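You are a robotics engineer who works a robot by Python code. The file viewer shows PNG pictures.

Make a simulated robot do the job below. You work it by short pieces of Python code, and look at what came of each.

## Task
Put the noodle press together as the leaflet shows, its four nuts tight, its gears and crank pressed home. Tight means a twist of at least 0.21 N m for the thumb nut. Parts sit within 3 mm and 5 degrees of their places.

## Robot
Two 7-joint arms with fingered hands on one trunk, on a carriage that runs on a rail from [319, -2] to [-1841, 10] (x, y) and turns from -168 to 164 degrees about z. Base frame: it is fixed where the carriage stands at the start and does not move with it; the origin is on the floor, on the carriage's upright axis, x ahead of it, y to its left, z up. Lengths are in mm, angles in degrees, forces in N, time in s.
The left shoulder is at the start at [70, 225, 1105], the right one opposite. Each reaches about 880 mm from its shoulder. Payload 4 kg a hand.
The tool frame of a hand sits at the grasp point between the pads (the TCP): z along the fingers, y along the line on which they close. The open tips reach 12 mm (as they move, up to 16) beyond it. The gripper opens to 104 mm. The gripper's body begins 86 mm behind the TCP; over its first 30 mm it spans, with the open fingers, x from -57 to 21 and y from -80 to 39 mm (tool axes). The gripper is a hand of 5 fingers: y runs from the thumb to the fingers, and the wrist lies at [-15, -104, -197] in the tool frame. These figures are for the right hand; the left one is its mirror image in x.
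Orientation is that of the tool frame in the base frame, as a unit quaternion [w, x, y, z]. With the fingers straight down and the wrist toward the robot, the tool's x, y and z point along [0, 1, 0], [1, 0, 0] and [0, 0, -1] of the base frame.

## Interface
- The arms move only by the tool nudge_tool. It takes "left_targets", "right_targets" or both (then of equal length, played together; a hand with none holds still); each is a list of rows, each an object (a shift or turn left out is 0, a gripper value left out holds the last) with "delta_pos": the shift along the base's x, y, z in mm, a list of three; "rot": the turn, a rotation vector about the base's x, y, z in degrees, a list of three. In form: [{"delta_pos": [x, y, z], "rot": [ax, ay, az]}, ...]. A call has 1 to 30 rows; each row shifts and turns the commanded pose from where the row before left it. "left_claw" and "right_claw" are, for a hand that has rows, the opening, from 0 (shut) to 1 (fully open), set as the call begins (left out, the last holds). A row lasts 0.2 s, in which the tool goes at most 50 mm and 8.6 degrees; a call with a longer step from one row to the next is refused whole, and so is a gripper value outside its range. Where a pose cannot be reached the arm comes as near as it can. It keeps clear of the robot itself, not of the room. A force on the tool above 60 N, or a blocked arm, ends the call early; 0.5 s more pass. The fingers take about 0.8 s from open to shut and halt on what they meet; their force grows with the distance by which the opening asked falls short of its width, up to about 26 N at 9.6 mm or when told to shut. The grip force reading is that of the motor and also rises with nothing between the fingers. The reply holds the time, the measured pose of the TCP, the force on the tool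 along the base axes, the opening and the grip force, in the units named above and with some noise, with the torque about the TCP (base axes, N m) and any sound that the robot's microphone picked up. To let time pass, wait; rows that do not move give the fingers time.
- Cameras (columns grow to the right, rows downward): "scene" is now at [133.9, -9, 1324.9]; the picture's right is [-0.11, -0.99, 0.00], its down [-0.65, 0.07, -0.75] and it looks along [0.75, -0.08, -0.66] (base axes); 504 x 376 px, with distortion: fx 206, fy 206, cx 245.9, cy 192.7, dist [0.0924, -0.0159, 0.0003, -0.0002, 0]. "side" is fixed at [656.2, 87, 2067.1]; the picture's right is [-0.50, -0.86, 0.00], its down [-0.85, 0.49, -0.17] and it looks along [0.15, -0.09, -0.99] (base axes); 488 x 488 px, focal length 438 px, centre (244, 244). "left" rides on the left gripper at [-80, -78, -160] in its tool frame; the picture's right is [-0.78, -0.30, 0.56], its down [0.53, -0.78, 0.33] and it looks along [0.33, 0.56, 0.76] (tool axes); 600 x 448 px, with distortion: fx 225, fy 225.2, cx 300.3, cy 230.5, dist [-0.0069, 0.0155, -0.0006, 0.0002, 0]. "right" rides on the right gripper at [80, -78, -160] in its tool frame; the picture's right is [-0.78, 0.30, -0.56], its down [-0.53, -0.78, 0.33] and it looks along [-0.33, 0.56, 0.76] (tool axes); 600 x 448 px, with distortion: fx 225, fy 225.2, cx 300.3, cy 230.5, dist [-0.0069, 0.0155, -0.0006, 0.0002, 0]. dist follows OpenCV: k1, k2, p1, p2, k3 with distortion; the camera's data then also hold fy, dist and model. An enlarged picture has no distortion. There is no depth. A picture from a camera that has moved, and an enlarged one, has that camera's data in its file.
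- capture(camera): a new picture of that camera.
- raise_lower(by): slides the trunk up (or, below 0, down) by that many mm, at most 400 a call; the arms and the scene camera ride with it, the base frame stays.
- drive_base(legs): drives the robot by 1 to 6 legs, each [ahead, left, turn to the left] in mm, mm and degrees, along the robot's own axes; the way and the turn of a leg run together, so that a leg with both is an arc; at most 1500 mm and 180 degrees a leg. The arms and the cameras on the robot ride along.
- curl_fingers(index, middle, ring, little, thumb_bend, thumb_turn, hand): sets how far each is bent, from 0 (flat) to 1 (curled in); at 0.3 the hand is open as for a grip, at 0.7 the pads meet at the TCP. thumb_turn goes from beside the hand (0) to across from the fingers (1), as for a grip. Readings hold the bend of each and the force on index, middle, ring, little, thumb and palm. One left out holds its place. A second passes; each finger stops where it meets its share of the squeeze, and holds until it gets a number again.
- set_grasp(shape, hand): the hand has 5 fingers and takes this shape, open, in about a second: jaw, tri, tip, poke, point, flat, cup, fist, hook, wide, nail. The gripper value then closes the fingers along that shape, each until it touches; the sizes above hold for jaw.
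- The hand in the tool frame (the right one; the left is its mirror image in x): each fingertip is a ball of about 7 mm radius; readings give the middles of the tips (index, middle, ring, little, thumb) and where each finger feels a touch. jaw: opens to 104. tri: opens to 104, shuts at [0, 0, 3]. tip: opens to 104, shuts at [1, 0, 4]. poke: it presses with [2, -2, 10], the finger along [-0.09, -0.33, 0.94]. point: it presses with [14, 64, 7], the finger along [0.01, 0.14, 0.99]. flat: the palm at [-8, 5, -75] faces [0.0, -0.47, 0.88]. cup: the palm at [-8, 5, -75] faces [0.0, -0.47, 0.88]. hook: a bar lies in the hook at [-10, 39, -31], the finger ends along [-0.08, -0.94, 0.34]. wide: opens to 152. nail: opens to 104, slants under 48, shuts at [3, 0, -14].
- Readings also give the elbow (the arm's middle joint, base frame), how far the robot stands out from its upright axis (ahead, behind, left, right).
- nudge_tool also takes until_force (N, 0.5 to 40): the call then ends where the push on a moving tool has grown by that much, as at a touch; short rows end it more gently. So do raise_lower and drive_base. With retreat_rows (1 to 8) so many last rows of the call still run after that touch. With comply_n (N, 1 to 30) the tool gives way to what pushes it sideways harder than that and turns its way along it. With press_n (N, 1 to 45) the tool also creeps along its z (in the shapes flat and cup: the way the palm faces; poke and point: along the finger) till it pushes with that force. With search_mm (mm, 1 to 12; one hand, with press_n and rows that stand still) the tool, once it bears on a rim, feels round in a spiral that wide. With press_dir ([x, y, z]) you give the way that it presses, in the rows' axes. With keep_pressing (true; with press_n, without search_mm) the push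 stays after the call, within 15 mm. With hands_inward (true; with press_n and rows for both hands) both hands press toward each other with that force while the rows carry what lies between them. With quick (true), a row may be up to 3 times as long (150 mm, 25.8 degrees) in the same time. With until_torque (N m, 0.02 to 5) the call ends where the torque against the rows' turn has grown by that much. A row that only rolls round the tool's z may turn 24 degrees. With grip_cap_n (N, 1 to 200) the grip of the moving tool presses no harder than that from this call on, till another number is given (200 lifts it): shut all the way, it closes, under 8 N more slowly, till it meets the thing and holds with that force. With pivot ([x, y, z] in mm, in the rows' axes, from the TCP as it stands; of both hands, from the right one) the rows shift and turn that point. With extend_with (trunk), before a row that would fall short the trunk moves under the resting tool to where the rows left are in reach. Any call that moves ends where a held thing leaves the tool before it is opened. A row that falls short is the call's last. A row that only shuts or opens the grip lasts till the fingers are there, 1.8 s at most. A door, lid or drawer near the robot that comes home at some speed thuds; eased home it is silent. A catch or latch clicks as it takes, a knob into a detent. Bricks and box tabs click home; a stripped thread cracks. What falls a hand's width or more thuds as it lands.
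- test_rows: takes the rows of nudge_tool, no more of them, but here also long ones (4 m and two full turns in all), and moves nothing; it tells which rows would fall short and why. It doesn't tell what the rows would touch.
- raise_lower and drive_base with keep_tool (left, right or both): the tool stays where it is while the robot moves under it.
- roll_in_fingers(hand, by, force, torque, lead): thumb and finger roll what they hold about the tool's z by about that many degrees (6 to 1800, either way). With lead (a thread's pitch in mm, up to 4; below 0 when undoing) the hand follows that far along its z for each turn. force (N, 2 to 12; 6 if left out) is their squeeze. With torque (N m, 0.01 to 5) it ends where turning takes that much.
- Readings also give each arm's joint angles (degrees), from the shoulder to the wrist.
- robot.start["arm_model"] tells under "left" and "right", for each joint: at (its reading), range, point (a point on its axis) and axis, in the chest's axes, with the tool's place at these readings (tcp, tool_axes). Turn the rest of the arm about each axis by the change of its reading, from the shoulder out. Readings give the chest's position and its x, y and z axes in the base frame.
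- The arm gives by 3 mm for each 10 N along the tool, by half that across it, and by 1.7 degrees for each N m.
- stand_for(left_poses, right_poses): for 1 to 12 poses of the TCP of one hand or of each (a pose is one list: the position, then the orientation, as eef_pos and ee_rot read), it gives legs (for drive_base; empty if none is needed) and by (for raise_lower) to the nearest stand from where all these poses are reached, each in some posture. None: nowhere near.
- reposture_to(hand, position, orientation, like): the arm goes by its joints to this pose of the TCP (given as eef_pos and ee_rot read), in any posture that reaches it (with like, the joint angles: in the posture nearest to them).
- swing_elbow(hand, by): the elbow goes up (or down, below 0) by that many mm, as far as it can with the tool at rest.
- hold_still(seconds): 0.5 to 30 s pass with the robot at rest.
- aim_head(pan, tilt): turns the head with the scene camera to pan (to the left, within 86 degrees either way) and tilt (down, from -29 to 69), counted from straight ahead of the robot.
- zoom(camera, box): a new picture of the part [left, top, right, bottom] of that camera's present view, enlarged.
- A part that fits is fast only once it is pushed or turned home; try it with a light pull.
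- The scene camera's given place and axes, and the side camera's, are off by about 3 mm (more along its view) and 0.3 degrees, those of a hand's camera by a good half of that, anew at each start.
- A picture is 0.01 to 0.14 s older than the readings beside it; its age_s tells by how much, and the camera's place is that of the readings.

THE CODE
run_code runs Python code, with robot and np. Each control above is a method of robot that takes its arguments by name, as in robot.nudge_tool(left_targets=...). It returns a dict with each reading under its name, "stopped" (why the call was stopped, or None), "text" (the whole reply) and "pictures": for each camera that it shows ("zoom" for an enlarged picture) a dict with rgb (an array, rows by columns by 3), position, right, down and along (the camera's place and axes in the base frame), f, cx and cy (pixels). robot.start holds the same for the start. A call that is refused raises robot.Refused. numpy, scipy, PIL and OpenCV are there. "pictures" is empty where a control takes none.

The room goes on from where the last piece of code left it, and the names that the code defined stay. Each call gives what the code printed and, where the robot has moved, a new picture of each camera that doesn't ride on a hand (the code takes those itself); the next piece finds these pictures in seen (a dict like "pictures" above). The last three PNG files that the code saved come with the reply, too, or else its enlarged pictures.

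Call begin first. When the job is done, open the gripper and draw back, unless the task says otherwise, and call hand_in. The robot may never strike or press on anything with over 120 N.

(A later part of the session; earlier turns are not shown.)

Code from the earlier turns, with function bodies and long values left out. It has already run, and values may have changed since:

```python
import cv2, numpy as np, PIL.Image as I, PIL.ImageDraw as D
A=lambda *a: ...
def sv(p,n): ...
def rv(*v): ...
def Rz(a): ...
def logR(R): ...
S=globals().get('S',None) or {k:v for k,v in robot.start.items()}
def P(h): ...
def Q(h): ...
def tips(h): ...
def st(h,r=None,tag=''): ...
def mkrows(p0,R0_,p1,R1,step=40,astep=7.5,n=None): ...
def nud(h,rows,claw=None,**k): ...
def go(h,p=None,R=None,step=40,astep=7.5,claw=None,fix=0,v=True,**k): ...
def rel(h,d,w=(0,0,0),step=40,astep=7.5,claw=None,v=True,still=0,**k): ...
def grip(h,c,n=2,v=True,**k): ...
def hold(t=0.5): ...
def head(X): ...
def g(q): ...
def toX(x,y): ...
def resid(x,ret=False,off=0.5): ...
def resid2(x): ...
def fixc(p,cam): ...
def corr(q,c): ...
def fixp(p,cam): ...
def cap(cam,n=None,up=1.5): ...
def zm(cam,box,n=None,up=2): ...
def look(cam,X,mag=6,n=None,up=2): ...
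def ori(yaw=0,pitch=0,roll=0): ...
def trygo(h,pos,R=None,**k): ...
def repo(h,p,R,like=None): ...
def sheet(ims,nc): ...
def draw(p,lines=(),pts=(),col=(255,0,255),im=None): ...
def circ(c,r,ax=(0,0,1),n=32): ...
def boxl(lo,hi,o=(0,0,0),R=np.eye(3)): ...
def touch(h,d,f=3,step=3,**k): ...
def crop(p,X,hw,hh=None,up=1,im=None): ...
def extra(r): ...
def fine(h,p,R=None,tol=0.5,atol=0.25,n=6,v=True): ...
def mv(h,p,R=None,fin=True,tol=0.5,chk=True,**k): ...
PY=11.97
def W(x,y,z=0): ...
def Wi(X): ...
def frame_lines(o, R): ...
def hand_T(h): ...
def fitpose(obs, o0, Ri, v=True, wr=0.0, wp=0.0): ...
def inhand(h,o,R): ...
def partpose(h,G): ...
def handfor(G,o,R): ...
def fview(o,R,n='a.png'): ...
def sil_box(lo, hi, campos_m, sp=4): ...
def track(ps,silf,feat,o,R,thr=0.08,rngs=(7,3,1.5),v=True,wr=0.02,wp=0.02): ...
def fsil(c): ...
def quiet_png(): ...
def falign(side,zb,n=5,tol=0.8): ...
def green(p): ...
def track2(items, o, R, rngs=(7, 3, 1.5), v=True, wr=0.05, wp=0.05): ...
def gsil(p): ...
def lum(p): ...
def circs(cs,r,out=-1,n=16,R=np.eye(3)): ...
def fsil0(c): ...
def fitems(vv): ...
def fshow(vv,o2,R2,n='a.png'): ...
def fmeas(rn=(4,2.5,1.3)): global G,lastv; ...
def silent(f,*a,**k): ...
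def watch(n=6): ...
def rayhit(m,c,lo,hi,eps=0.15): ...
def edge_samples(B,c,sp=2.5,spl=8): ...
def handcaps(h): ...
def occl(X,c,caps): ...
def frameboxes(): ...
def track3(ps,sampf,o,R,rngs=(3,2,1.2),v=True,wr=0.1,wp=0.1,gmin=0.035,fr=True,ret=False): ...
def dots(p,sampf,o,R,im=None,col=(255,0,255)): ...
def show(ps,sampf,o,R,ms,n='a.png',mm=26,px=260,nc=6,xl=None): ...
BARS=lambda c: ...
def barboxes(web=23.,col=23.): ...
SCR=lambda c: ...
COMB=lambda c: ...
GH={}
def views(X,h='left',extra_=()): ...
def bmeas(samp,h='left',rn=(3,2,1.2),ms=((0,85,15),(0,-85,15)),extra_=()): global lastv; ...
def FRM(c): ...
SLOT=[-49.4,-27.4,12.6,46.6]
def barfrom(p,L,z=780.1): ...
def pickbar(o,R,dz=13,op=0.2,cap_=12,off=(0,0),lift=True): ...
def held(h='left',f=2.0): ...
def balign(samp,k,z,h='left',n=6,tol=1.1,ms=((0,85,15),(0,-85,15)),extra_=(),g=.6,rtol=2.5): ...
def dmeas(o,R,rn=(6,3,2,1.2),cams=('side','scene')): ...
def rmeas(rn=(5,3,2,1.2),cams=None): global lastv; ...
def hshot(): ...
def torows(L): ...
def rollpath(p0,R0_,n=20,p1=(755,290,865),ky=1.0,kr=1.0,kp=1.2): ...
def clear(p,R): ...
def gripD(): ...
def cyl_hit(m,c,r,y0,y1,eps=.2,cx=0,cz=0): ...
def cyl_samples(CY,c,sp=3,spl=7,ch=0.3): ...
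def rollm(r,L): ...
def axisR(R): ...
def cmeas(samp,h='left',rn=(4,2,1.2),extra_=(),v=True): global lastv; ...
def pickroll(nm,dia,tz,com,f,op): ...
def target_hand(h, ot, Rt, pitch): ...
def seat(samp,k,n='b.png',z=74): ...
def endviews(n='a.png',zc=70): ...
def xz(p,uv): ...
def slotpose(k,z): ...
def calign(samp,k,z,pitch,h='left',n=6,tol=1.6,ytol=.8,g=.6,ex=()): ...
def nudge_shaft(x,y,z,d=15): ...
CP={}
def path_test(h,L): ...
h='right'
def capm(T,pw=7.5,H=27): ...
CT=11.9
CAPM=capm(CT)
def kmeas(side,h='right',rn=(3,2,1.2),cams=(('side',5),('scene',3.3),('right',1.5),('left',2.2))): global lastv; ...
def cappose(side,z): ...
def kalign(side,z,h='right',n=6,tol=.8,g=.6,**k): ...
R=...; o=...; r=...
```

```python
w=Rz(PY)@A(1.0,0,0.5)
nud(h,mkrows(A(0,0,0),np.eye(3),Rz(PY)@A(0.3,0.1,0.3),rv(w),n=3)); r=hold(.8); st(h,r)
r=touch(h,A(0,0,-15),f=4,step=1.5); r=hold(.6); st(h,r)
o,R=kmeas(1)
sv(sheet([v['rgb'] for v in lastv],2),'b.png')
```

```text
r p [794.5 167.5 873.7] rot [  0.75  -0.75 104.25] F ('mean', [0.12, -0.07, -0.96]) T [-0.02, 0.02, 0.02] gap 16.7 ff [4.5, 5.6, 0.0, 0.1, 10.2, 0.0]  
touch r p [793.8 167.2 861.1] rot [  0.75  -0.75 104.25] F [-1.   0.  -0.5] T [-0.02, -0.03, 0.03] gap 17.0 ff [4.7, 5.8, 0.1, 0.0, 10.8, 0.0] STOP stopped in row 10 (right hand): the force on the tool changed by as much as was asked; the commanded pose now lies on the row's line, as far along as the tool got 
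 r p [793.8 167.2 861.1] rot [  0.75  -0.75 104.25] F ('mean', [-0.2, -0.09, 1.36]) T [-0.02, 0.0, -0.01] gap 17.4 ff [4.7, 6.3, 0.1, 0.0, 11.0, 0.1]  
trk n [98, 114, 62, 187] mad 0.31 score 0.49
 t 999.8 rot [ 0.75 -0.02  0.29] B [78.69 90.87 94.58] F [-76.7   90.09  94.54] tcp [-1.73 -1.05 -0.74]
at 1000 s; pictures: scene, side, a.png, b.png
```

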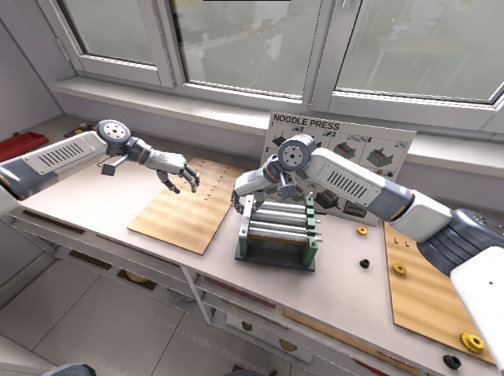

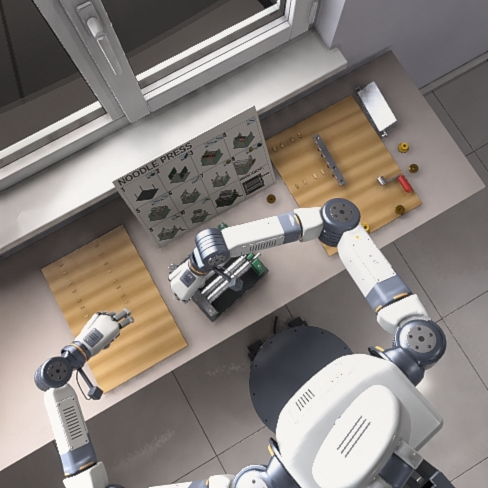

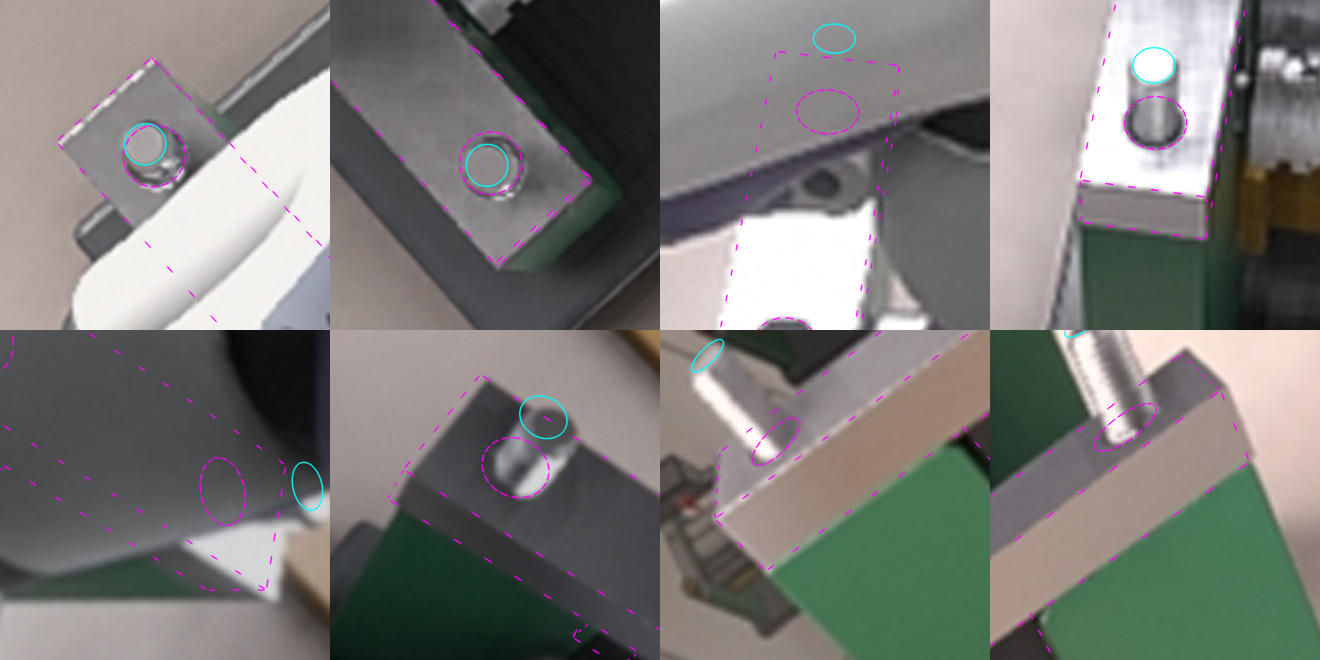

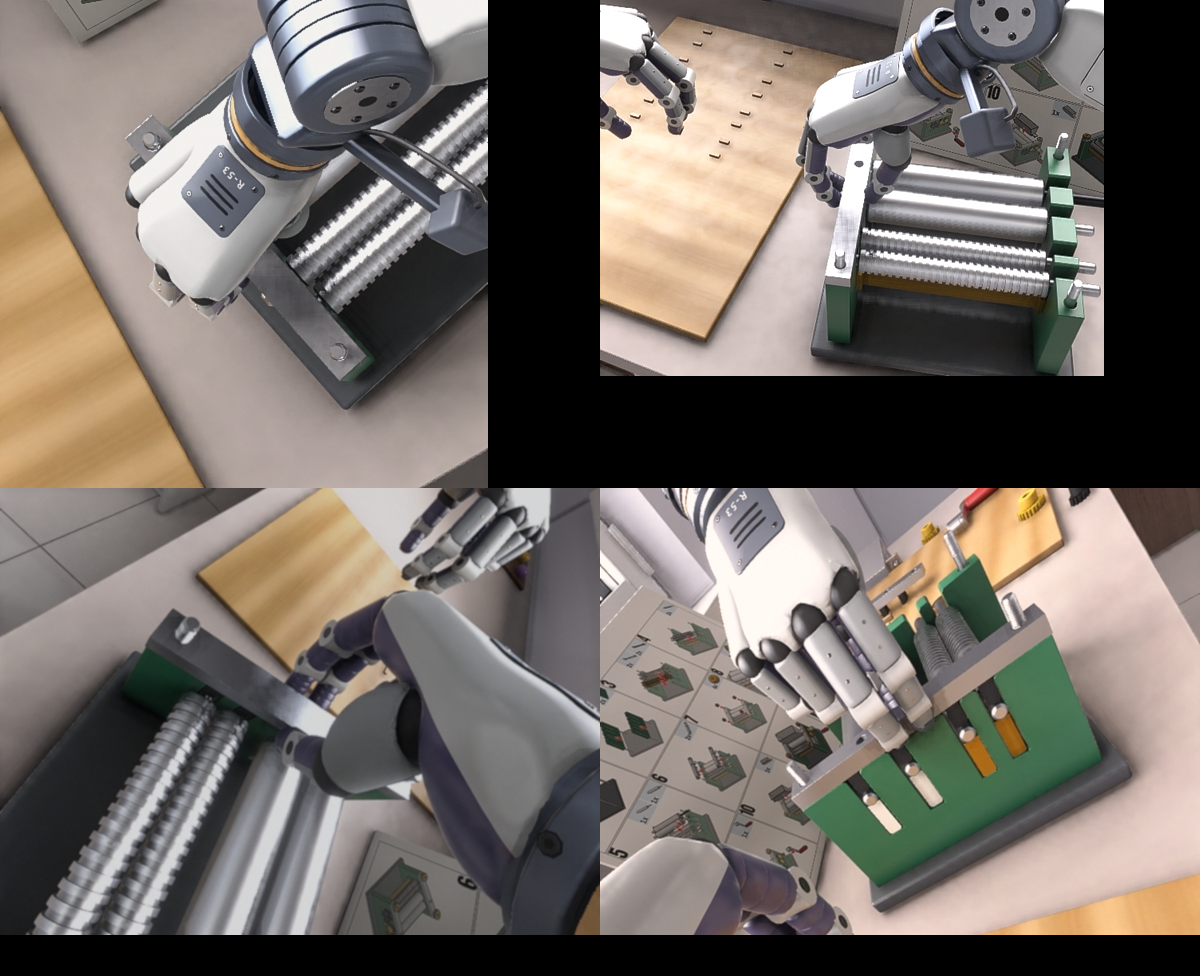

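```python
grip(h,0.27,n=4)
rel(h,(0,0,25),step=8); rel(h,(0,0,75),step=30)
p=look('left',W(0,90,90),2.5,'b.png',1.6)
o1,R1=CP['C1']; Rp=ori(-93,1)
path_test(h,[(A(820,-60,960),ori(60)),(A(880,-300,930),ori(0)),(o1+A(0,0,70),Rp),(o1,Rp)])
mv(h,A(820,-60,960),ori(60),fin=False)
mv(h,A(880,-300,930),ori(0),fin=False)
head(o1)
vv=[look('side',o1,5,None,1),look('scene',o1,4,None,1),look('right',o1,2.5,None,1)]
o1,R1=track3(vv,CAPM,o1,R1,fr=False); print(o1,logR(Rz(180)@R1))
show(vv,CAPM,o1,R1,((77,0,-5),(0,0,-5),(-77,0,-5)),px=260,nc=3)
```

```text
grip r p [793.8 167.2 860.9] rot [  0.75  -0.75 104.25] F ('mean', [0.15, 0.07, 0.13]) T [-0.02, 0.01, 0.03] gap 28.8 ff [0.1, 0.0, 0.0, 0.1, 0.0, 0.1]  
rel r p [792.9 168.6 886.1] rot [  0.65  -0.84 104.25] F [ 0.2 -0.4 -0.3] T [-0.06, -0.03, 0.03] gap 28.8 ff [0.0, 0.0, 0.1, 0.0, 0.0, 0.0]  
rel r p [793.5 168.9 960.3] rot [  0.65  -0.65 104.25] F [0.4 0.3 1. ] T [-0.01, 0.02, 0.0] gap 28.8 ff [0.1, 0.1, 0.0, 0.0, 0.1, 0.0]  
every row is in reach
go err 2.8/0.5 r p [819.  -62.3 961.2] rot [ 0.42 -0.25 60.09] F [-0.9  0.5  0.2] T [0.02, -0.01, 0.01] gap 28.8 ff [0.0, 0.0, 0.0, 0.0, 0.0, 0.0]  
go err 2.9/0.4 r p [ 882.8 -299.1  930.1] rot [0.16 0.32 0.16] F [-0.1 -0.7 -0.1] T [0.03, 0.0, -0.02] gap 28.8 ff [0.0, 0.0, 0.0, 0.1, 0.1, 0.1]  
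trk n [56, 197, 56] mad 0.32 score 0.54
[ 942.31 -388.48  778.77] [-1.34  0.18 -3.08]
at 1009 s; pictures: scene, side, b.png, a.png
```

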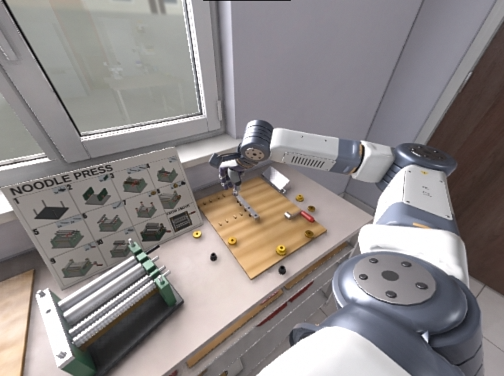

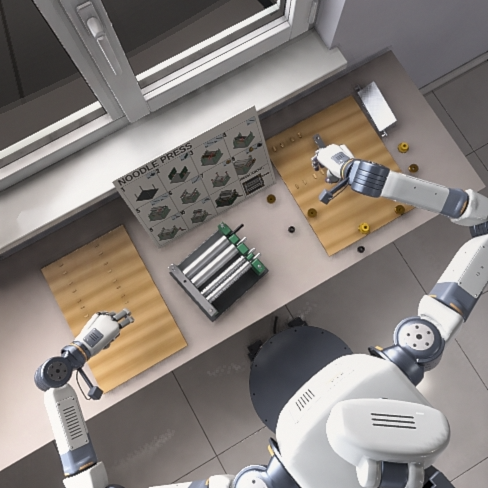

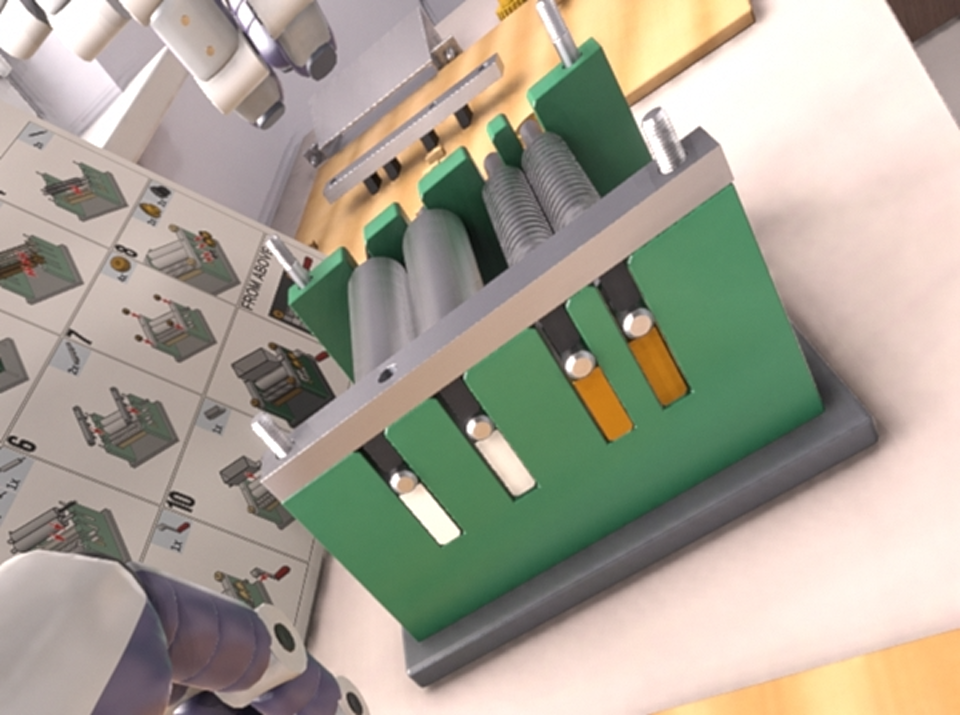

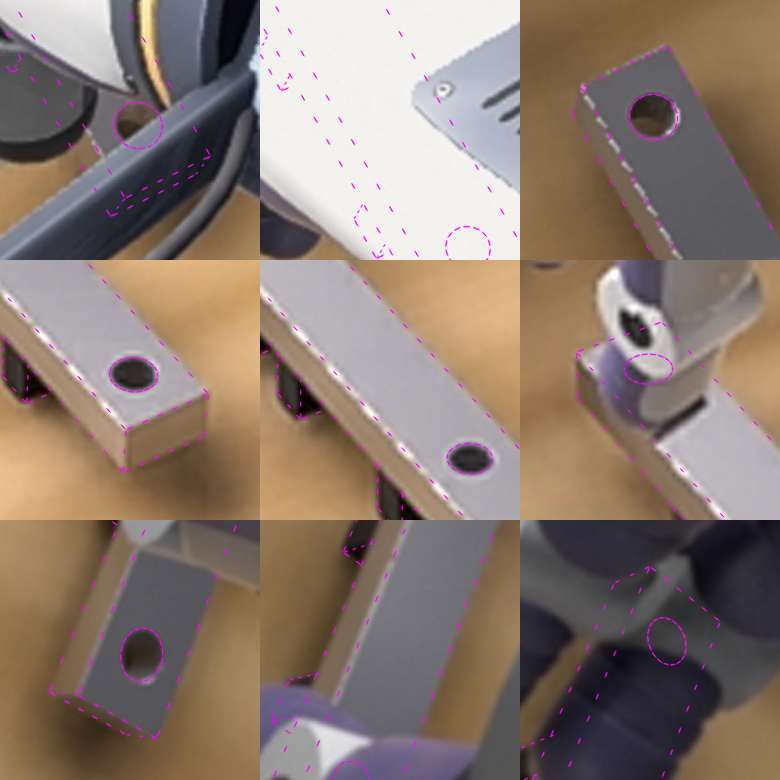

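```python
o1=A(942.5,-388.8,778.2); Rp=ori(-93.05,1)
mv(h,o1+A(0,0,70),Rp,fin=False,claw=0.27)
mv(h,o1+A(0,0,20),Rp,fin=False,step=20)
pp=o1+A(0,0,-1.6)+Rp@A(0,0.3,0)
r=touch(h,pp-P(h),f=2.5,step=4)
fine(h,pp,Rp,tol=.8,n=4); hold(.5)
print(tips(h)[[0,1,4]])
if np.linalg.norm(P(h)-pp)<2.2:
    grip(h,0.14,n=6,grip_cap_n=4)
    grip(h,0.09,n=4,grip_cap_n=12)
    print(tips(h)[[0,1,4]],S['right_touch'])
    vv=views(o1,'right')
    o,R=track3(vv[1:],CAPM,o1,R1,fr=False); print(o,logR(Rz(180)@R))
    show(vv[1:],CAPM,o,R,((77,0,-5),(29,0,-5),(-77,0,-5)),px=300,nc=3)
```

```text
go err 1.1/0.3 r p [ 941.4 -388.6  848.4] rot [ -1.    -0.63 -93.32] F [-0.2 -0.2 -0.5] T [0.0, 0.01, 0.0] gap 28.8 ff [0.1, 0.0, 0.1, 0.1, 0.0, 0.0]  
go err 1.0/0.1 r p [ 943.  -388.2  797.5] rot [ -0.82  -0.63 -93.09] F [ 0.4 -1.2 -0.9] T [0.01, -0.01, 0.0] gap 28.8 ff [0.0, 0.0, 0.1, 0.1, 0.0, 0.0]  
touch r p [ 943.  -388.4  776.7] rot [ -0.82  -0.63 -92.98] F [ 0.6 -1.2  0.3] T [0.03, 0.01, 0.05] gap 28.8 ff [0.1, 0.1, 0.0, 0.0, 0.0, 0.0]  
fine 3 err [ 0.52 -0.1  -1.61]/0.10 r p [ 943.  -389.2  775. ] rot [ -0.91  -0.73 -93.09] F [-0.8  0.  -0.2] T [-0.03, -0.03, -0.02] gap 28.8 ff [0.0, 0.1, 0.0, 0.0, 0.0, 0.0]  
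[[ 949.85 -410.68  770.77]
 [ 933.01 -410.97  771.31]
 [ 944.1  -366.98  772.2 ]]
grip r p [ 943.  -389.4  775.2] rot [ -0.91  -0.73 -93.09] F ('mean', [-0.02, -0.05, 0.06]) T [0.02, -0.02, 0.0] gap 19.7 ff [1.7, 1.2, 0.0, 0.0, 2.6, 0.0]  
grip r p [ 943.  -389.4  775.1] rot [ -0.91  -0.73 -93.09] F ('mean', [0.0, -0.41, 0.08]) T [-0.01, 0.02, -0.01] gap 17.5 ff [5.5, 5.2, 0.0, 0.1, 10.4, 0.0]  
[[ 950.77 -404.99  772.66]
 [ 933.38 -404.26  771.99]
 [ 943.56 -373.36  771.91]] [[9.2, 10.0, 3.0], [-9.2, 9.6, 3.2], None, None, [-0.1, -9.7, 3.3]]
trk n [113, 94] mad 0.23 score 0.68
[ 942.06 -387.66  779.58] [-2.73  0.21 -2.93]
at 1020 s; pictures: scene, side, a.png
```

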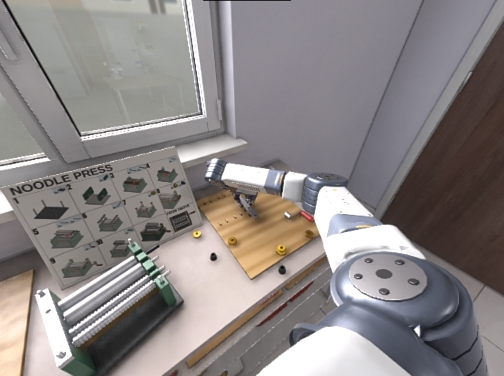

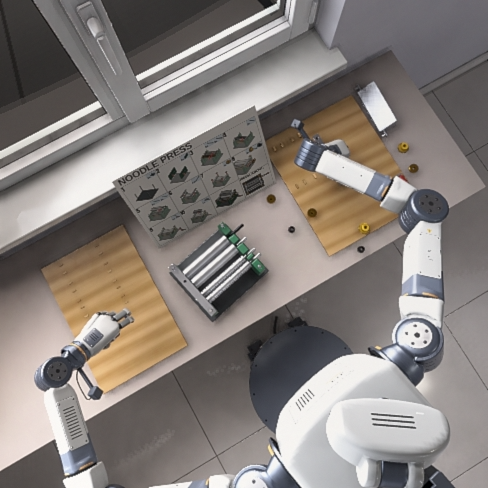

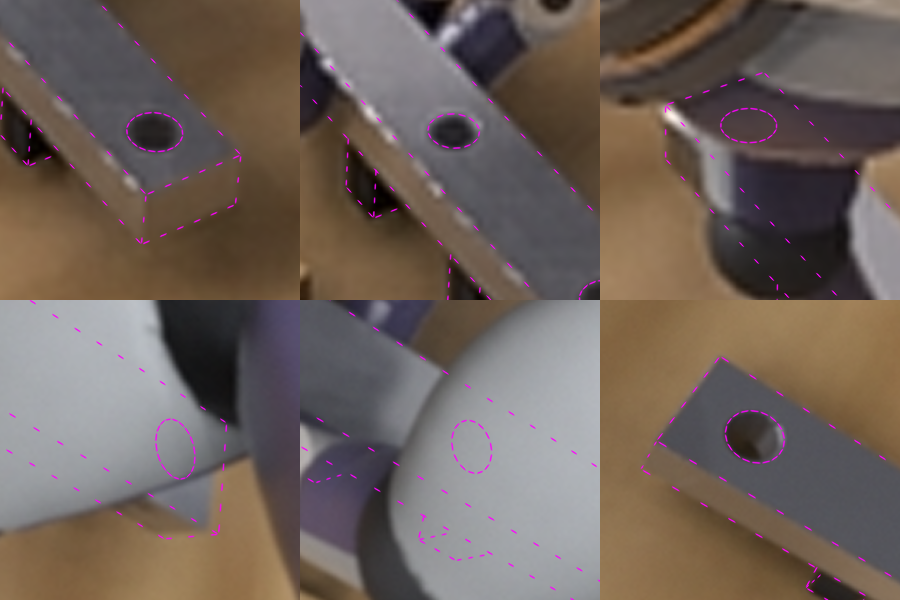

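```python
GH[h]=inhand(h,A(942.5,-388.8,778.3),Rz(177))
held(h)
r=rel(h,(0,0,40),step=8); held(h)
r=rel(h,(0,0,80),step=25); held(h)
hp,hR=handfor(GH[h],*cappose(-1,165))
path_test(h,[(A(880,-300,930),ori(0)),(A(830,-160,960),ori(70)),(hp,hR)])
mv(h,A(880,-300,930),ori(0),fin=False,astep=6); held(h)
mv(h,A(830,-160,960),ori(70),fin=False,astep=6); held(h)
mv(h,hp,hR,fin=False,astep=6); held(h)
head(W(0,-90,110))
mv('left',A(790,230,900),ori(-70,15),fin=False); hold(.5)
o,R=kmeas(-1,rn=(4,3,2,1.2))
sv(sheet([v['rgb'] for v in lastv],2),'b.png')
```

```text
rel r p [ 943.1 -388.5  815.5] rot [ -0.82  -0.63 -92.98] F [-0.2  0.1 -1.8] T [-0.01, 0.01, -0.01] gap 17.2 ff [5.4, 5.0, 0.0, 0.0, 10.4, 0.0]  
rel r p [ 943.5 -389.6  895.6] rot [ -0.91  -0.73 -93.09] F [ 0.4  0.2 -0.9] T [-0.03, 0.0, 0.01] gap 17.2 ff [5.4, 5.0, 0.1, 0.0, 10.3, 0.0]  
every row is in reach
go err 1.6/0.3 r p [ 878.9 -299.   929.5] rot [-0.08  0.08  0.24] F [-0.1  0.9 -0.9] T [-0.01, 0.0, -0.02] gap 17.2 ff [5.5, 4.9, 0.0, 0.0, 10.3, 0.1]  
go err 1.7/0.4 r p [ 829.4 -160.4  958.5] rot [ 0.09  0.43 69.96] F [ 0.5  0.1 -1.2] T [0.0, 0.0, 0.02] gap 15.4 ff [5.6, 4.7, 0.1, 0.0, 10.2, 0.0]  
go err 1.4/0.2 r p [832.4  -7.2 917.5] rot [  0.93  -0.93 101.7 ] F [ 0.1  1.  -1. ] T [-0.03, 0.01, 0.03] gap 15.4 ff [5.5, 4.6, 0.0, 0.0, 10.2, 0.0]  
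go err 2.1/0.3 l p [791.3 228.9 901.3] rot [ -8.82 -12.97 -69.51] F [-0.8  0.   0.7] T [-0.04, 0.0, -0.01] gap 41.3 ff [0.0, 0.0, 0.0, 0.0, 0.1, 0.0]  
trk n [98, 127, 71, 164] mad 0.31 score 0.46
 t 1034.2 rot [ 0.24 -1.92  0.72] B [ 78.14 -88.1  155.13] F [-77.16 -90.06 149.91] tcp [ 0.66 -0.32 -2.53]
at 1034 s; pictures: scene, side, a.png, b.png
```

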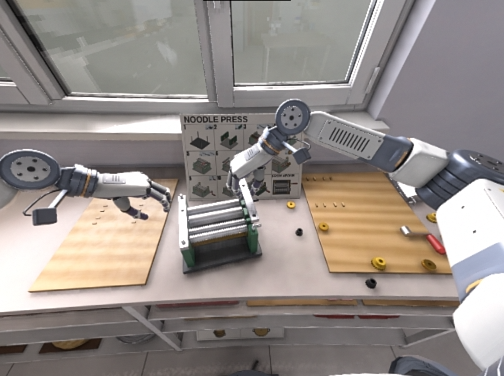

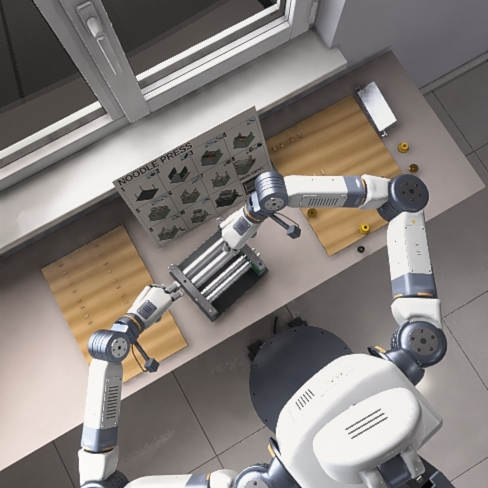

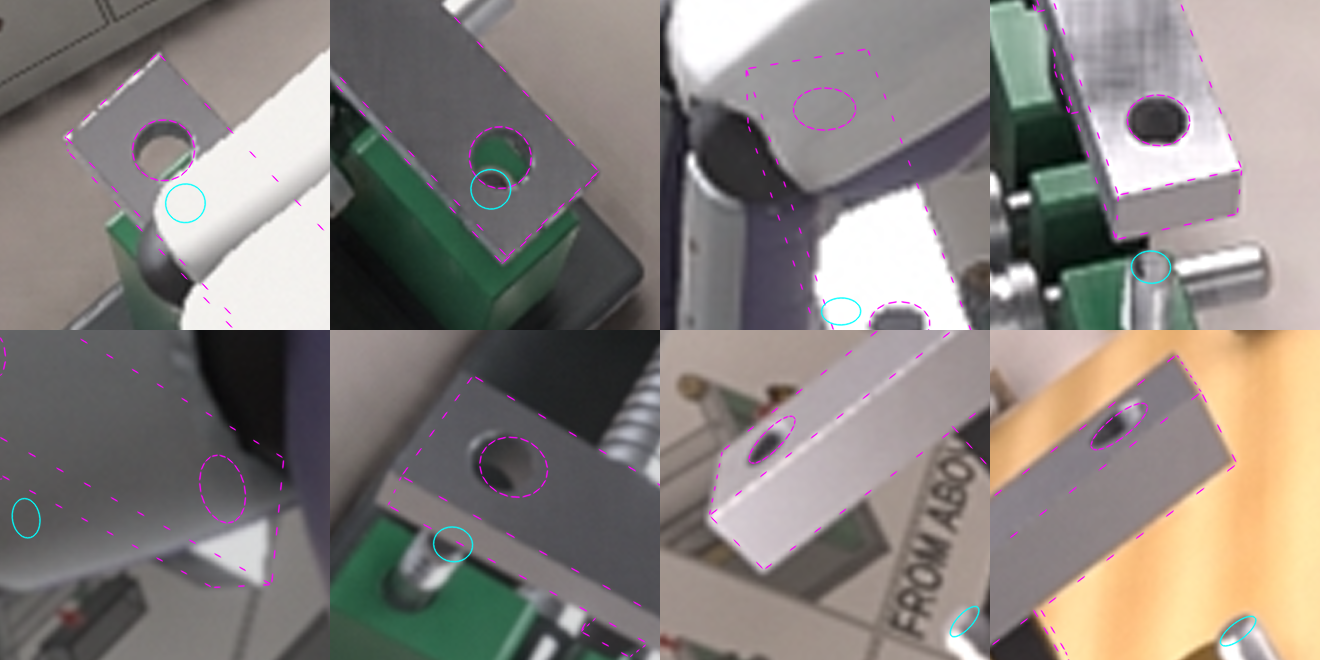

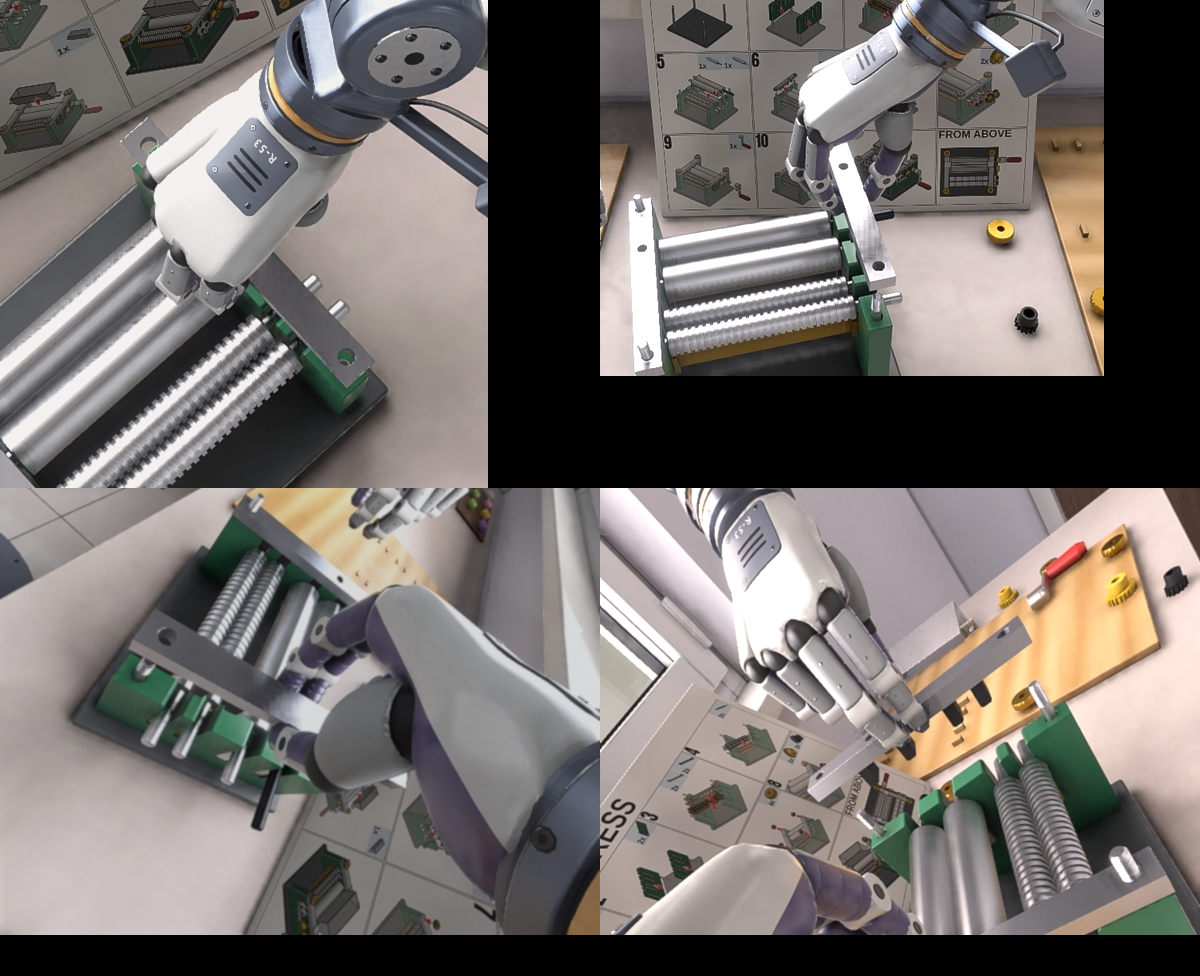

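```python
ok=kalign(-1,141,tol=.95,n=5); print(ok)
o,R=partpose(h,GH[h]); ot,Rt=cappose(-1,141); e=ot-o
E=[Rt.T@(o+R@A(s,0,-CT)-ot)-A(s,0,-CT) for s in(77.7,-77.7)]
if max(np.linalg.norm(E[0][:2]),np.linalg.norm(E[1][:2]))<1.3:
    r=touch(h,A(e[0]*.5,e[1]*.5,-14),f=2.5,step=2); hold(.5)
    o,R=kmeas(-1)
    if not r['stopped']:
        ot,Rt=cappose(-1,Wi(o)[2]); e=ot-o; print(e)
        r=touch(h,A(e[0]*.6,e[1]*.6,-24),f=3,step=2); hold(.5)
        o,R=kmeas(-1)
```

```text
trk n [98, 121, 72, 172] mad 0.30 score 0.46
 t 1034.2 rot [ 0.15 -1.92  0.69] B [ 78.2  -88.19 155.12] F [-77.11 -90.07 149.91] tcp [ 0.6  -0.29 -2.53]
trk n [87, 117, 80, 173] mad 0.29 score 0.50
 t 1036.3 rot [ 0.21  0.01 -1.65] B [ 77.58 -92.07 129.44] F [-77.75 -87.61 129.48] tcp [ 0.    0.53 -2.66]
trk n [82, 121, 78, 173] mad 0.35 score 0.41
 t 1038.4 rot [-0.55  0.06  0.29] B [ 77.59 -88.91 128.88] F [-77.81 -89.7  129.04] tcp [ 1.08  1.38 -2.35]
True
touch r p [831.2  -7.8 879.5] rot [  1.67   1.11 102.17] F [ 0.2  0.2 -1.1] T [0.01, 0.0, 0.01] gap 15.9 ff [5.9, 5.0, 0.1, 0.0, 10.9, 0.0]  
trk n [92, 124, 89, 169] mad 0.30 score 0.51
 t 1040.8 rot [-1.41  0.47  0.32] B [ 77.09 -89.54 114.39] F [-78.31 -90.4  115.68] tcp [ 0.07 -0.04 -2.53]
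[ 0.54 -0.06  0.  ]
touch r p [830.6  -6.8 859.9] rot [  1.67   1.11 102.17] F [1.1 0.6 0.4] T [-0.03, 0.0, -0.02] gap 16.9 ff [6.4, 4.7, 0.1, 0.0, 11.0, 0.0] STOP stopped in row 13 (right hand): the force on the tool changed by as much as was asked; the commanded pose now lies on the row's line, as far along as the tool got 
trk n [88, 107, 86, 165] mad 0.35 score 0.44
 t 1044.5 rot [-0.65  0.03  0.03] B [ 77.57 -90.23  96.19] F [-77.83 -90.31  96.28] tcp [ 0.53  0.11 -3.74]
at 1045 s; pictures: scene, side, a.png
```

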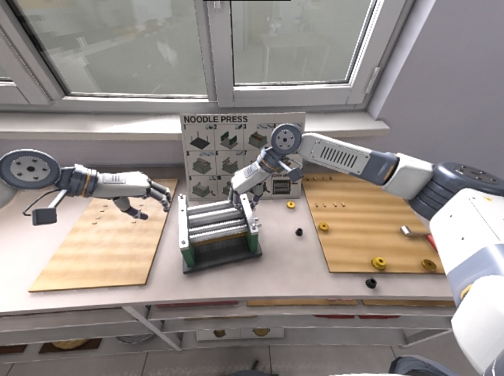

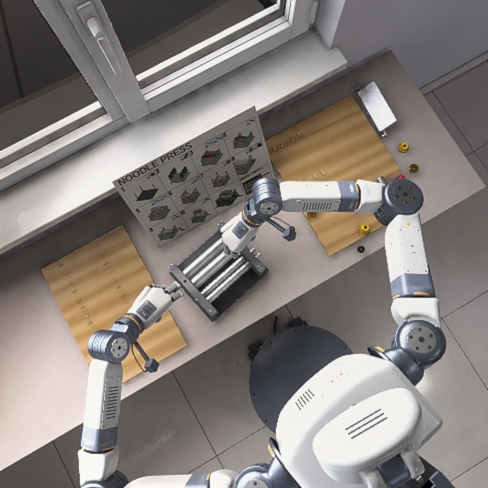

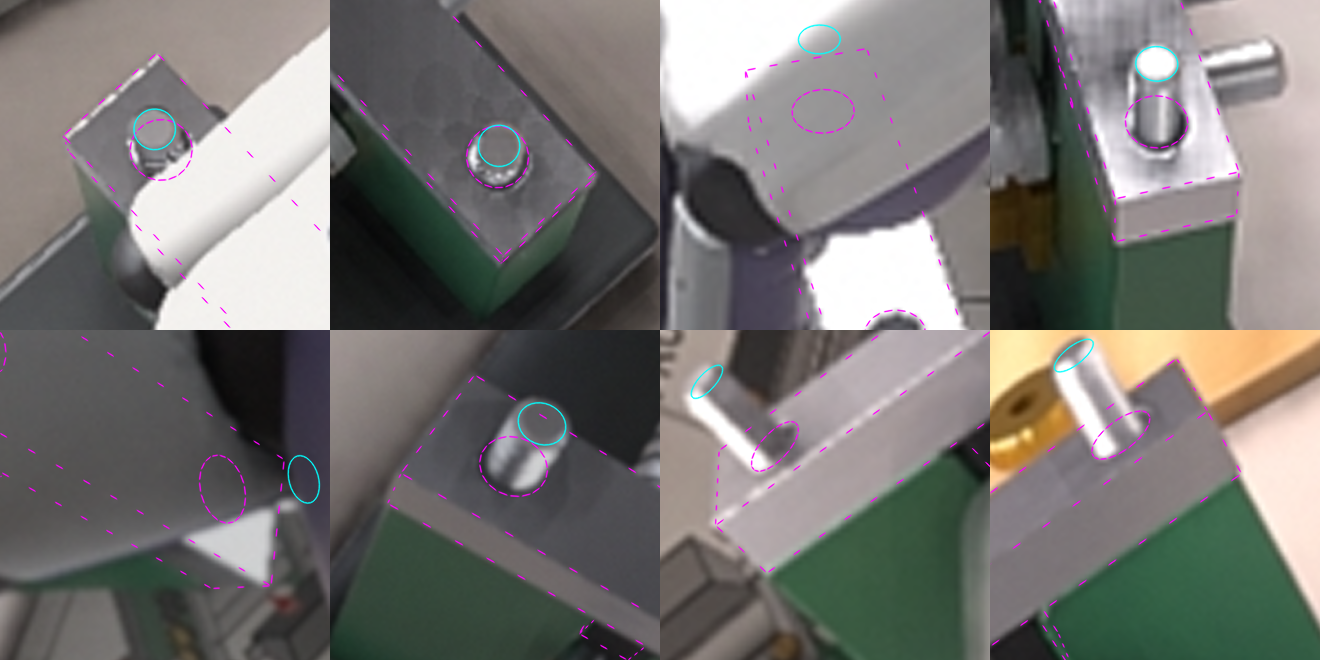

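```python
r=touch(h,A(0,0,-3),f=3,step=1); r=hold(.5); st(h,r)
grip(h,0.27,n=4)
rel(h,(0,0,25),step=8); rel(h,(0,0,50),step=30)
mv(h,A(880,-190,930),ori(90,15),fin=False)
mv(h,A(890,-190,860),ori(90,15),fin=False); hold(.5)
a=look('right',W(0,-95,85),2.5,'a.png',2)
vv=[look('side',W(0,-90,100),5,None,1),look('scene',W(0,-90,100),3.3,None,1),look('right',W(0,-90,100),2,None,1),look('left',W(0,-90,100),2.2,None,1)]
oR,RR=track3(vv,CAPM,*cappose(-1,107)); print(Wi(oR),logR(Rz(-PY)@RR))
show(vv,CAPM,oR,RR,((77.7,0,-12),(-77.7,0,-12)),'b.png',px=330,nc=4,mm=26)
```

```text
touch r p [832.   -7.8 859.6] rot [  1.67   1.11 102.17] F [-0.4  0.7  1. ] T [-0.01, -0.05, 0.0] gap 17.0 ff [5.7, 4.9, 0.0, 0.0, 10.4, 0.0] STOP stopped in row 3 (right hand): the force on the tool changed by as much as was asked; the commanded pose now lies on the row's line, as far along as the tool got 
 r p [831.3  -6.3 860.5] rot [  1.67   1.11 102.17] F ('mean', [0.11, 0.37, 0.85]) T [-0.03, 0.01, 0.0] gap 17.0 ff [5.5, 4.7, 0.0, 0.1, 10.7, 0.0]  
grip r p [831.4  -6.1 860.5] rot [  1.86   1.11 102.16] F ('mean', [-0.02, 0.14, 0.04]) T [0.0, -0.01, 0.01] gap 29.3 ff [0.0, 0.0, 0.0, 0.0, 0.0, 0.1]  
rel r p [829.5  -7.1 884.3] rot [  1.86   1.11 102.16] F [ 0.4 -0.6  0. ] T [0.0, 0.01, 0.0] gap 29.3 ff [0.1, 0.0, 0.0, 0.0, 0.1, 0.0]  
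rel r p [833.8  -7.  935.1] rot [  1.86   1.11 102.16] F [ 0.5 -0.4 -0.5] T [-0.03, 0.01, 0.02] gap 29.3 ff [0.1, 0.0, 0.1, 0.0, 0.0, 0.1]  
go err 5.9/0.6 r p [ 875.9 -194.1  930.8] rot [ 12.08 -12.26  89.06] F [-0.2 -0.1 -0.9] T [0.01, 0.01, 0.02] gap 29.8 ff [0.0, 0.0, 0.0, 0.1, 0.1, 0.1]  
go err 3.8/0.5 r p [ 892.  -188.6  857.1] rot [ 11.73 -11.73  89.9 ] F [ 0.   0.3 -0.5] T [0.0, 0.01, 0.01] gap 29.8 ff [0.0, 0.0, 0.0, 0.0, 0.0, 0.1]  
trk n [166, 180, 189, 175] mad 0.32 score 0.46
[ -0.18 -89.26 108.06] [0.39 0.07 0.21]
at 1053 s; pictures: scene, side, a.png, b.png
```

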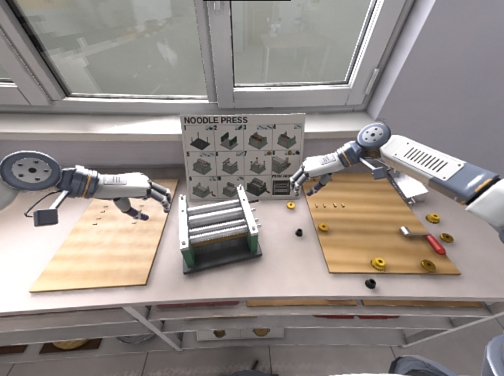

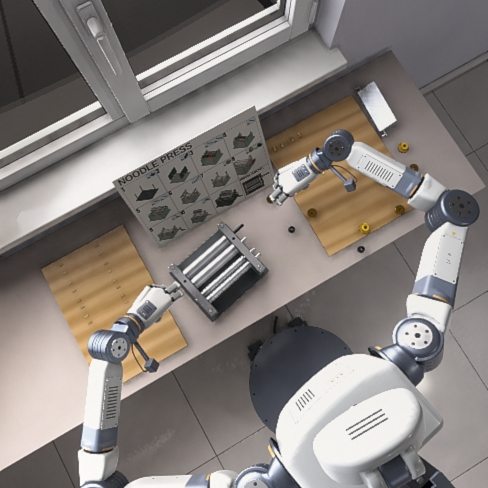

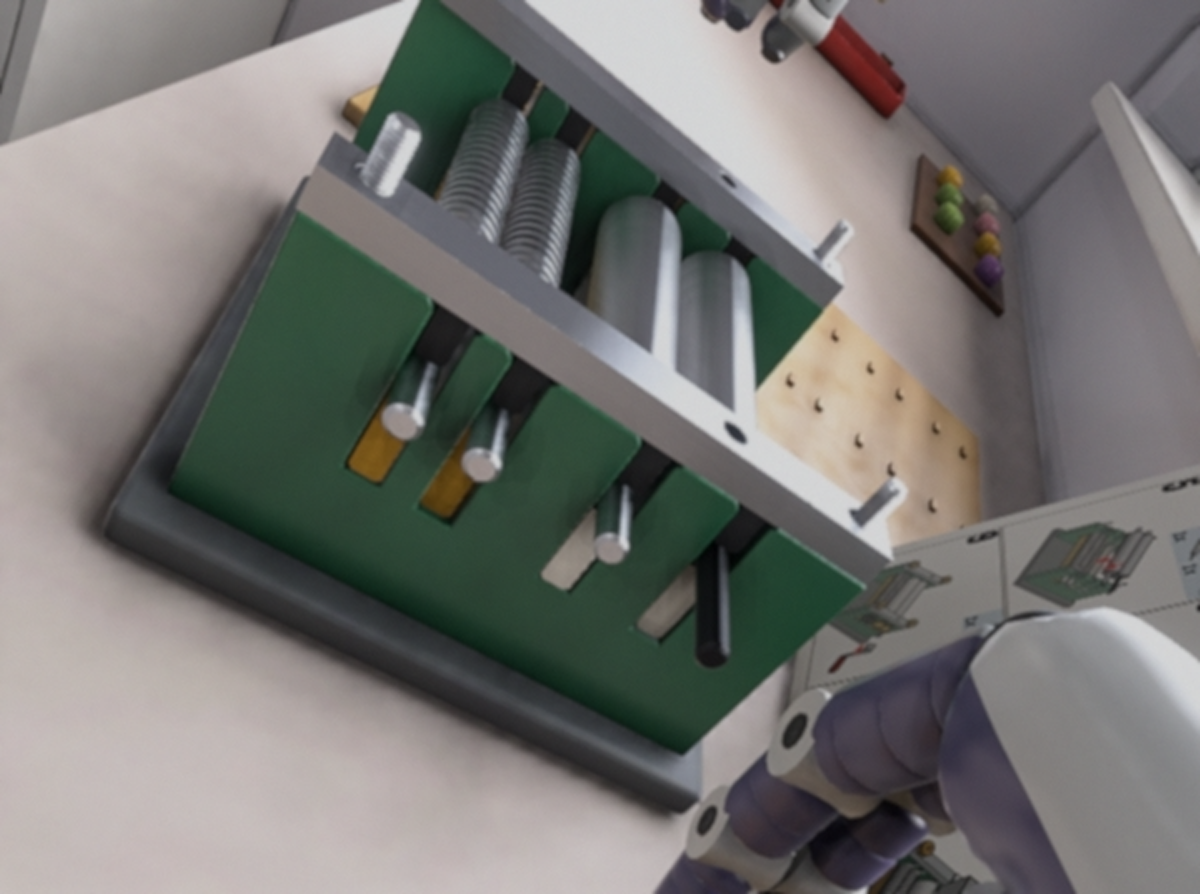

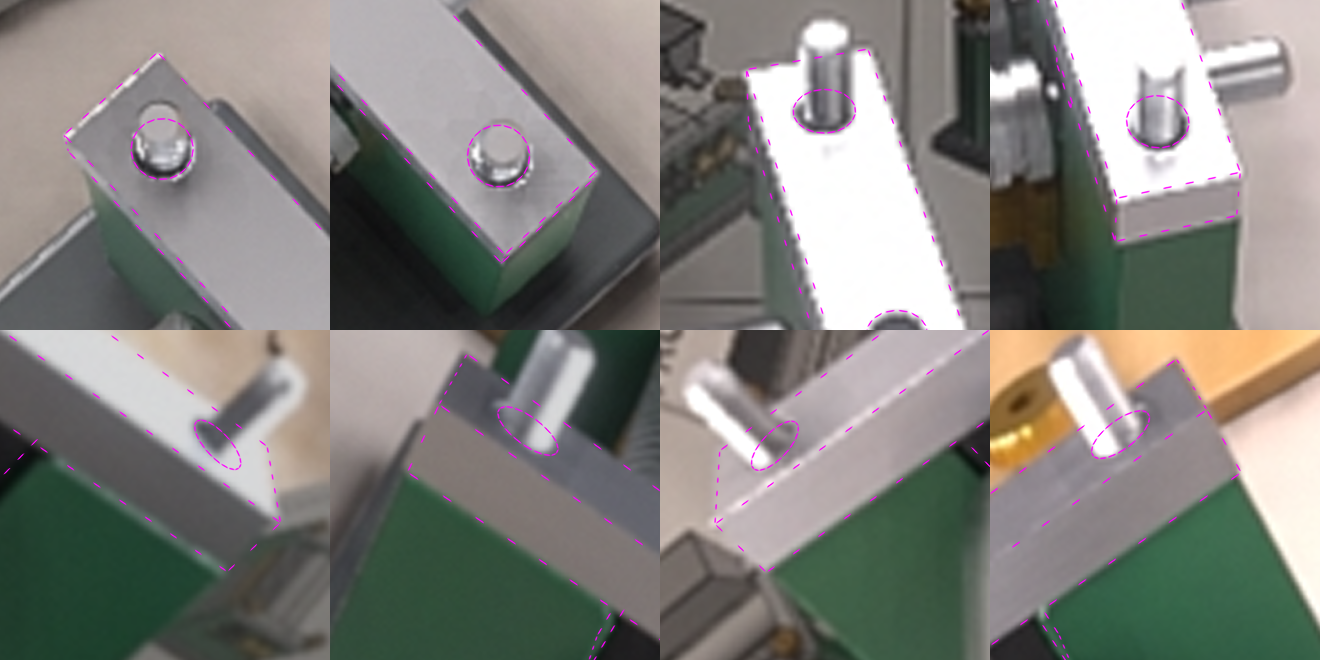

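```python
vv=[look('side',W(0,90,100),5,None,1),look('scene',W(0,90,100),3.3,None,1),look('right',W(0,90,100),2,None,1),look('left',W(0,90,100),1.5,None,1)]
oL,RL=track3(vv,CAPM,*cappose(1,107)); print(Wi(oL),logR(Rz(-PY)@RL))
mv(h,A(900,-230,900),ori(70,5),fin=False); hold(.5)
head(A(850,-250,750))
N0=A(932,-172,750)
ims=[look('side',N0,12,None,1)['rgb'],look('scene',N0,10,None,1.2)['rgb'],look('right',N0,6,None,1)['rgb']]
N1=A(830,-258,760)
ims+=[look('side',N1,12,None,1)['rgb'],look('scene',N1,10,None,1.2)['rgb'],look('right',N1,6,None,1)['rgb']]
sv(sheet(ims,3),'a.png')
```

```text
trk n [173, 173, 154, 151] mad 0.35 score 0.41
[  0.55  90.17 107.74] [1.93 0.05 0.51]
go err 2.0/0.5 r p [ 898.8 -228.5  900.5] rot [ 3.45 -4.14 69.65] F [-0.8  0.9  0.5] T [0.01, -0.02, 0.01] gap 29.8 ff [0.1, 0.0, 0.0, 0.0, 0.0, 0.0]
at 1056 s; pictures: scene, side, a.png
```

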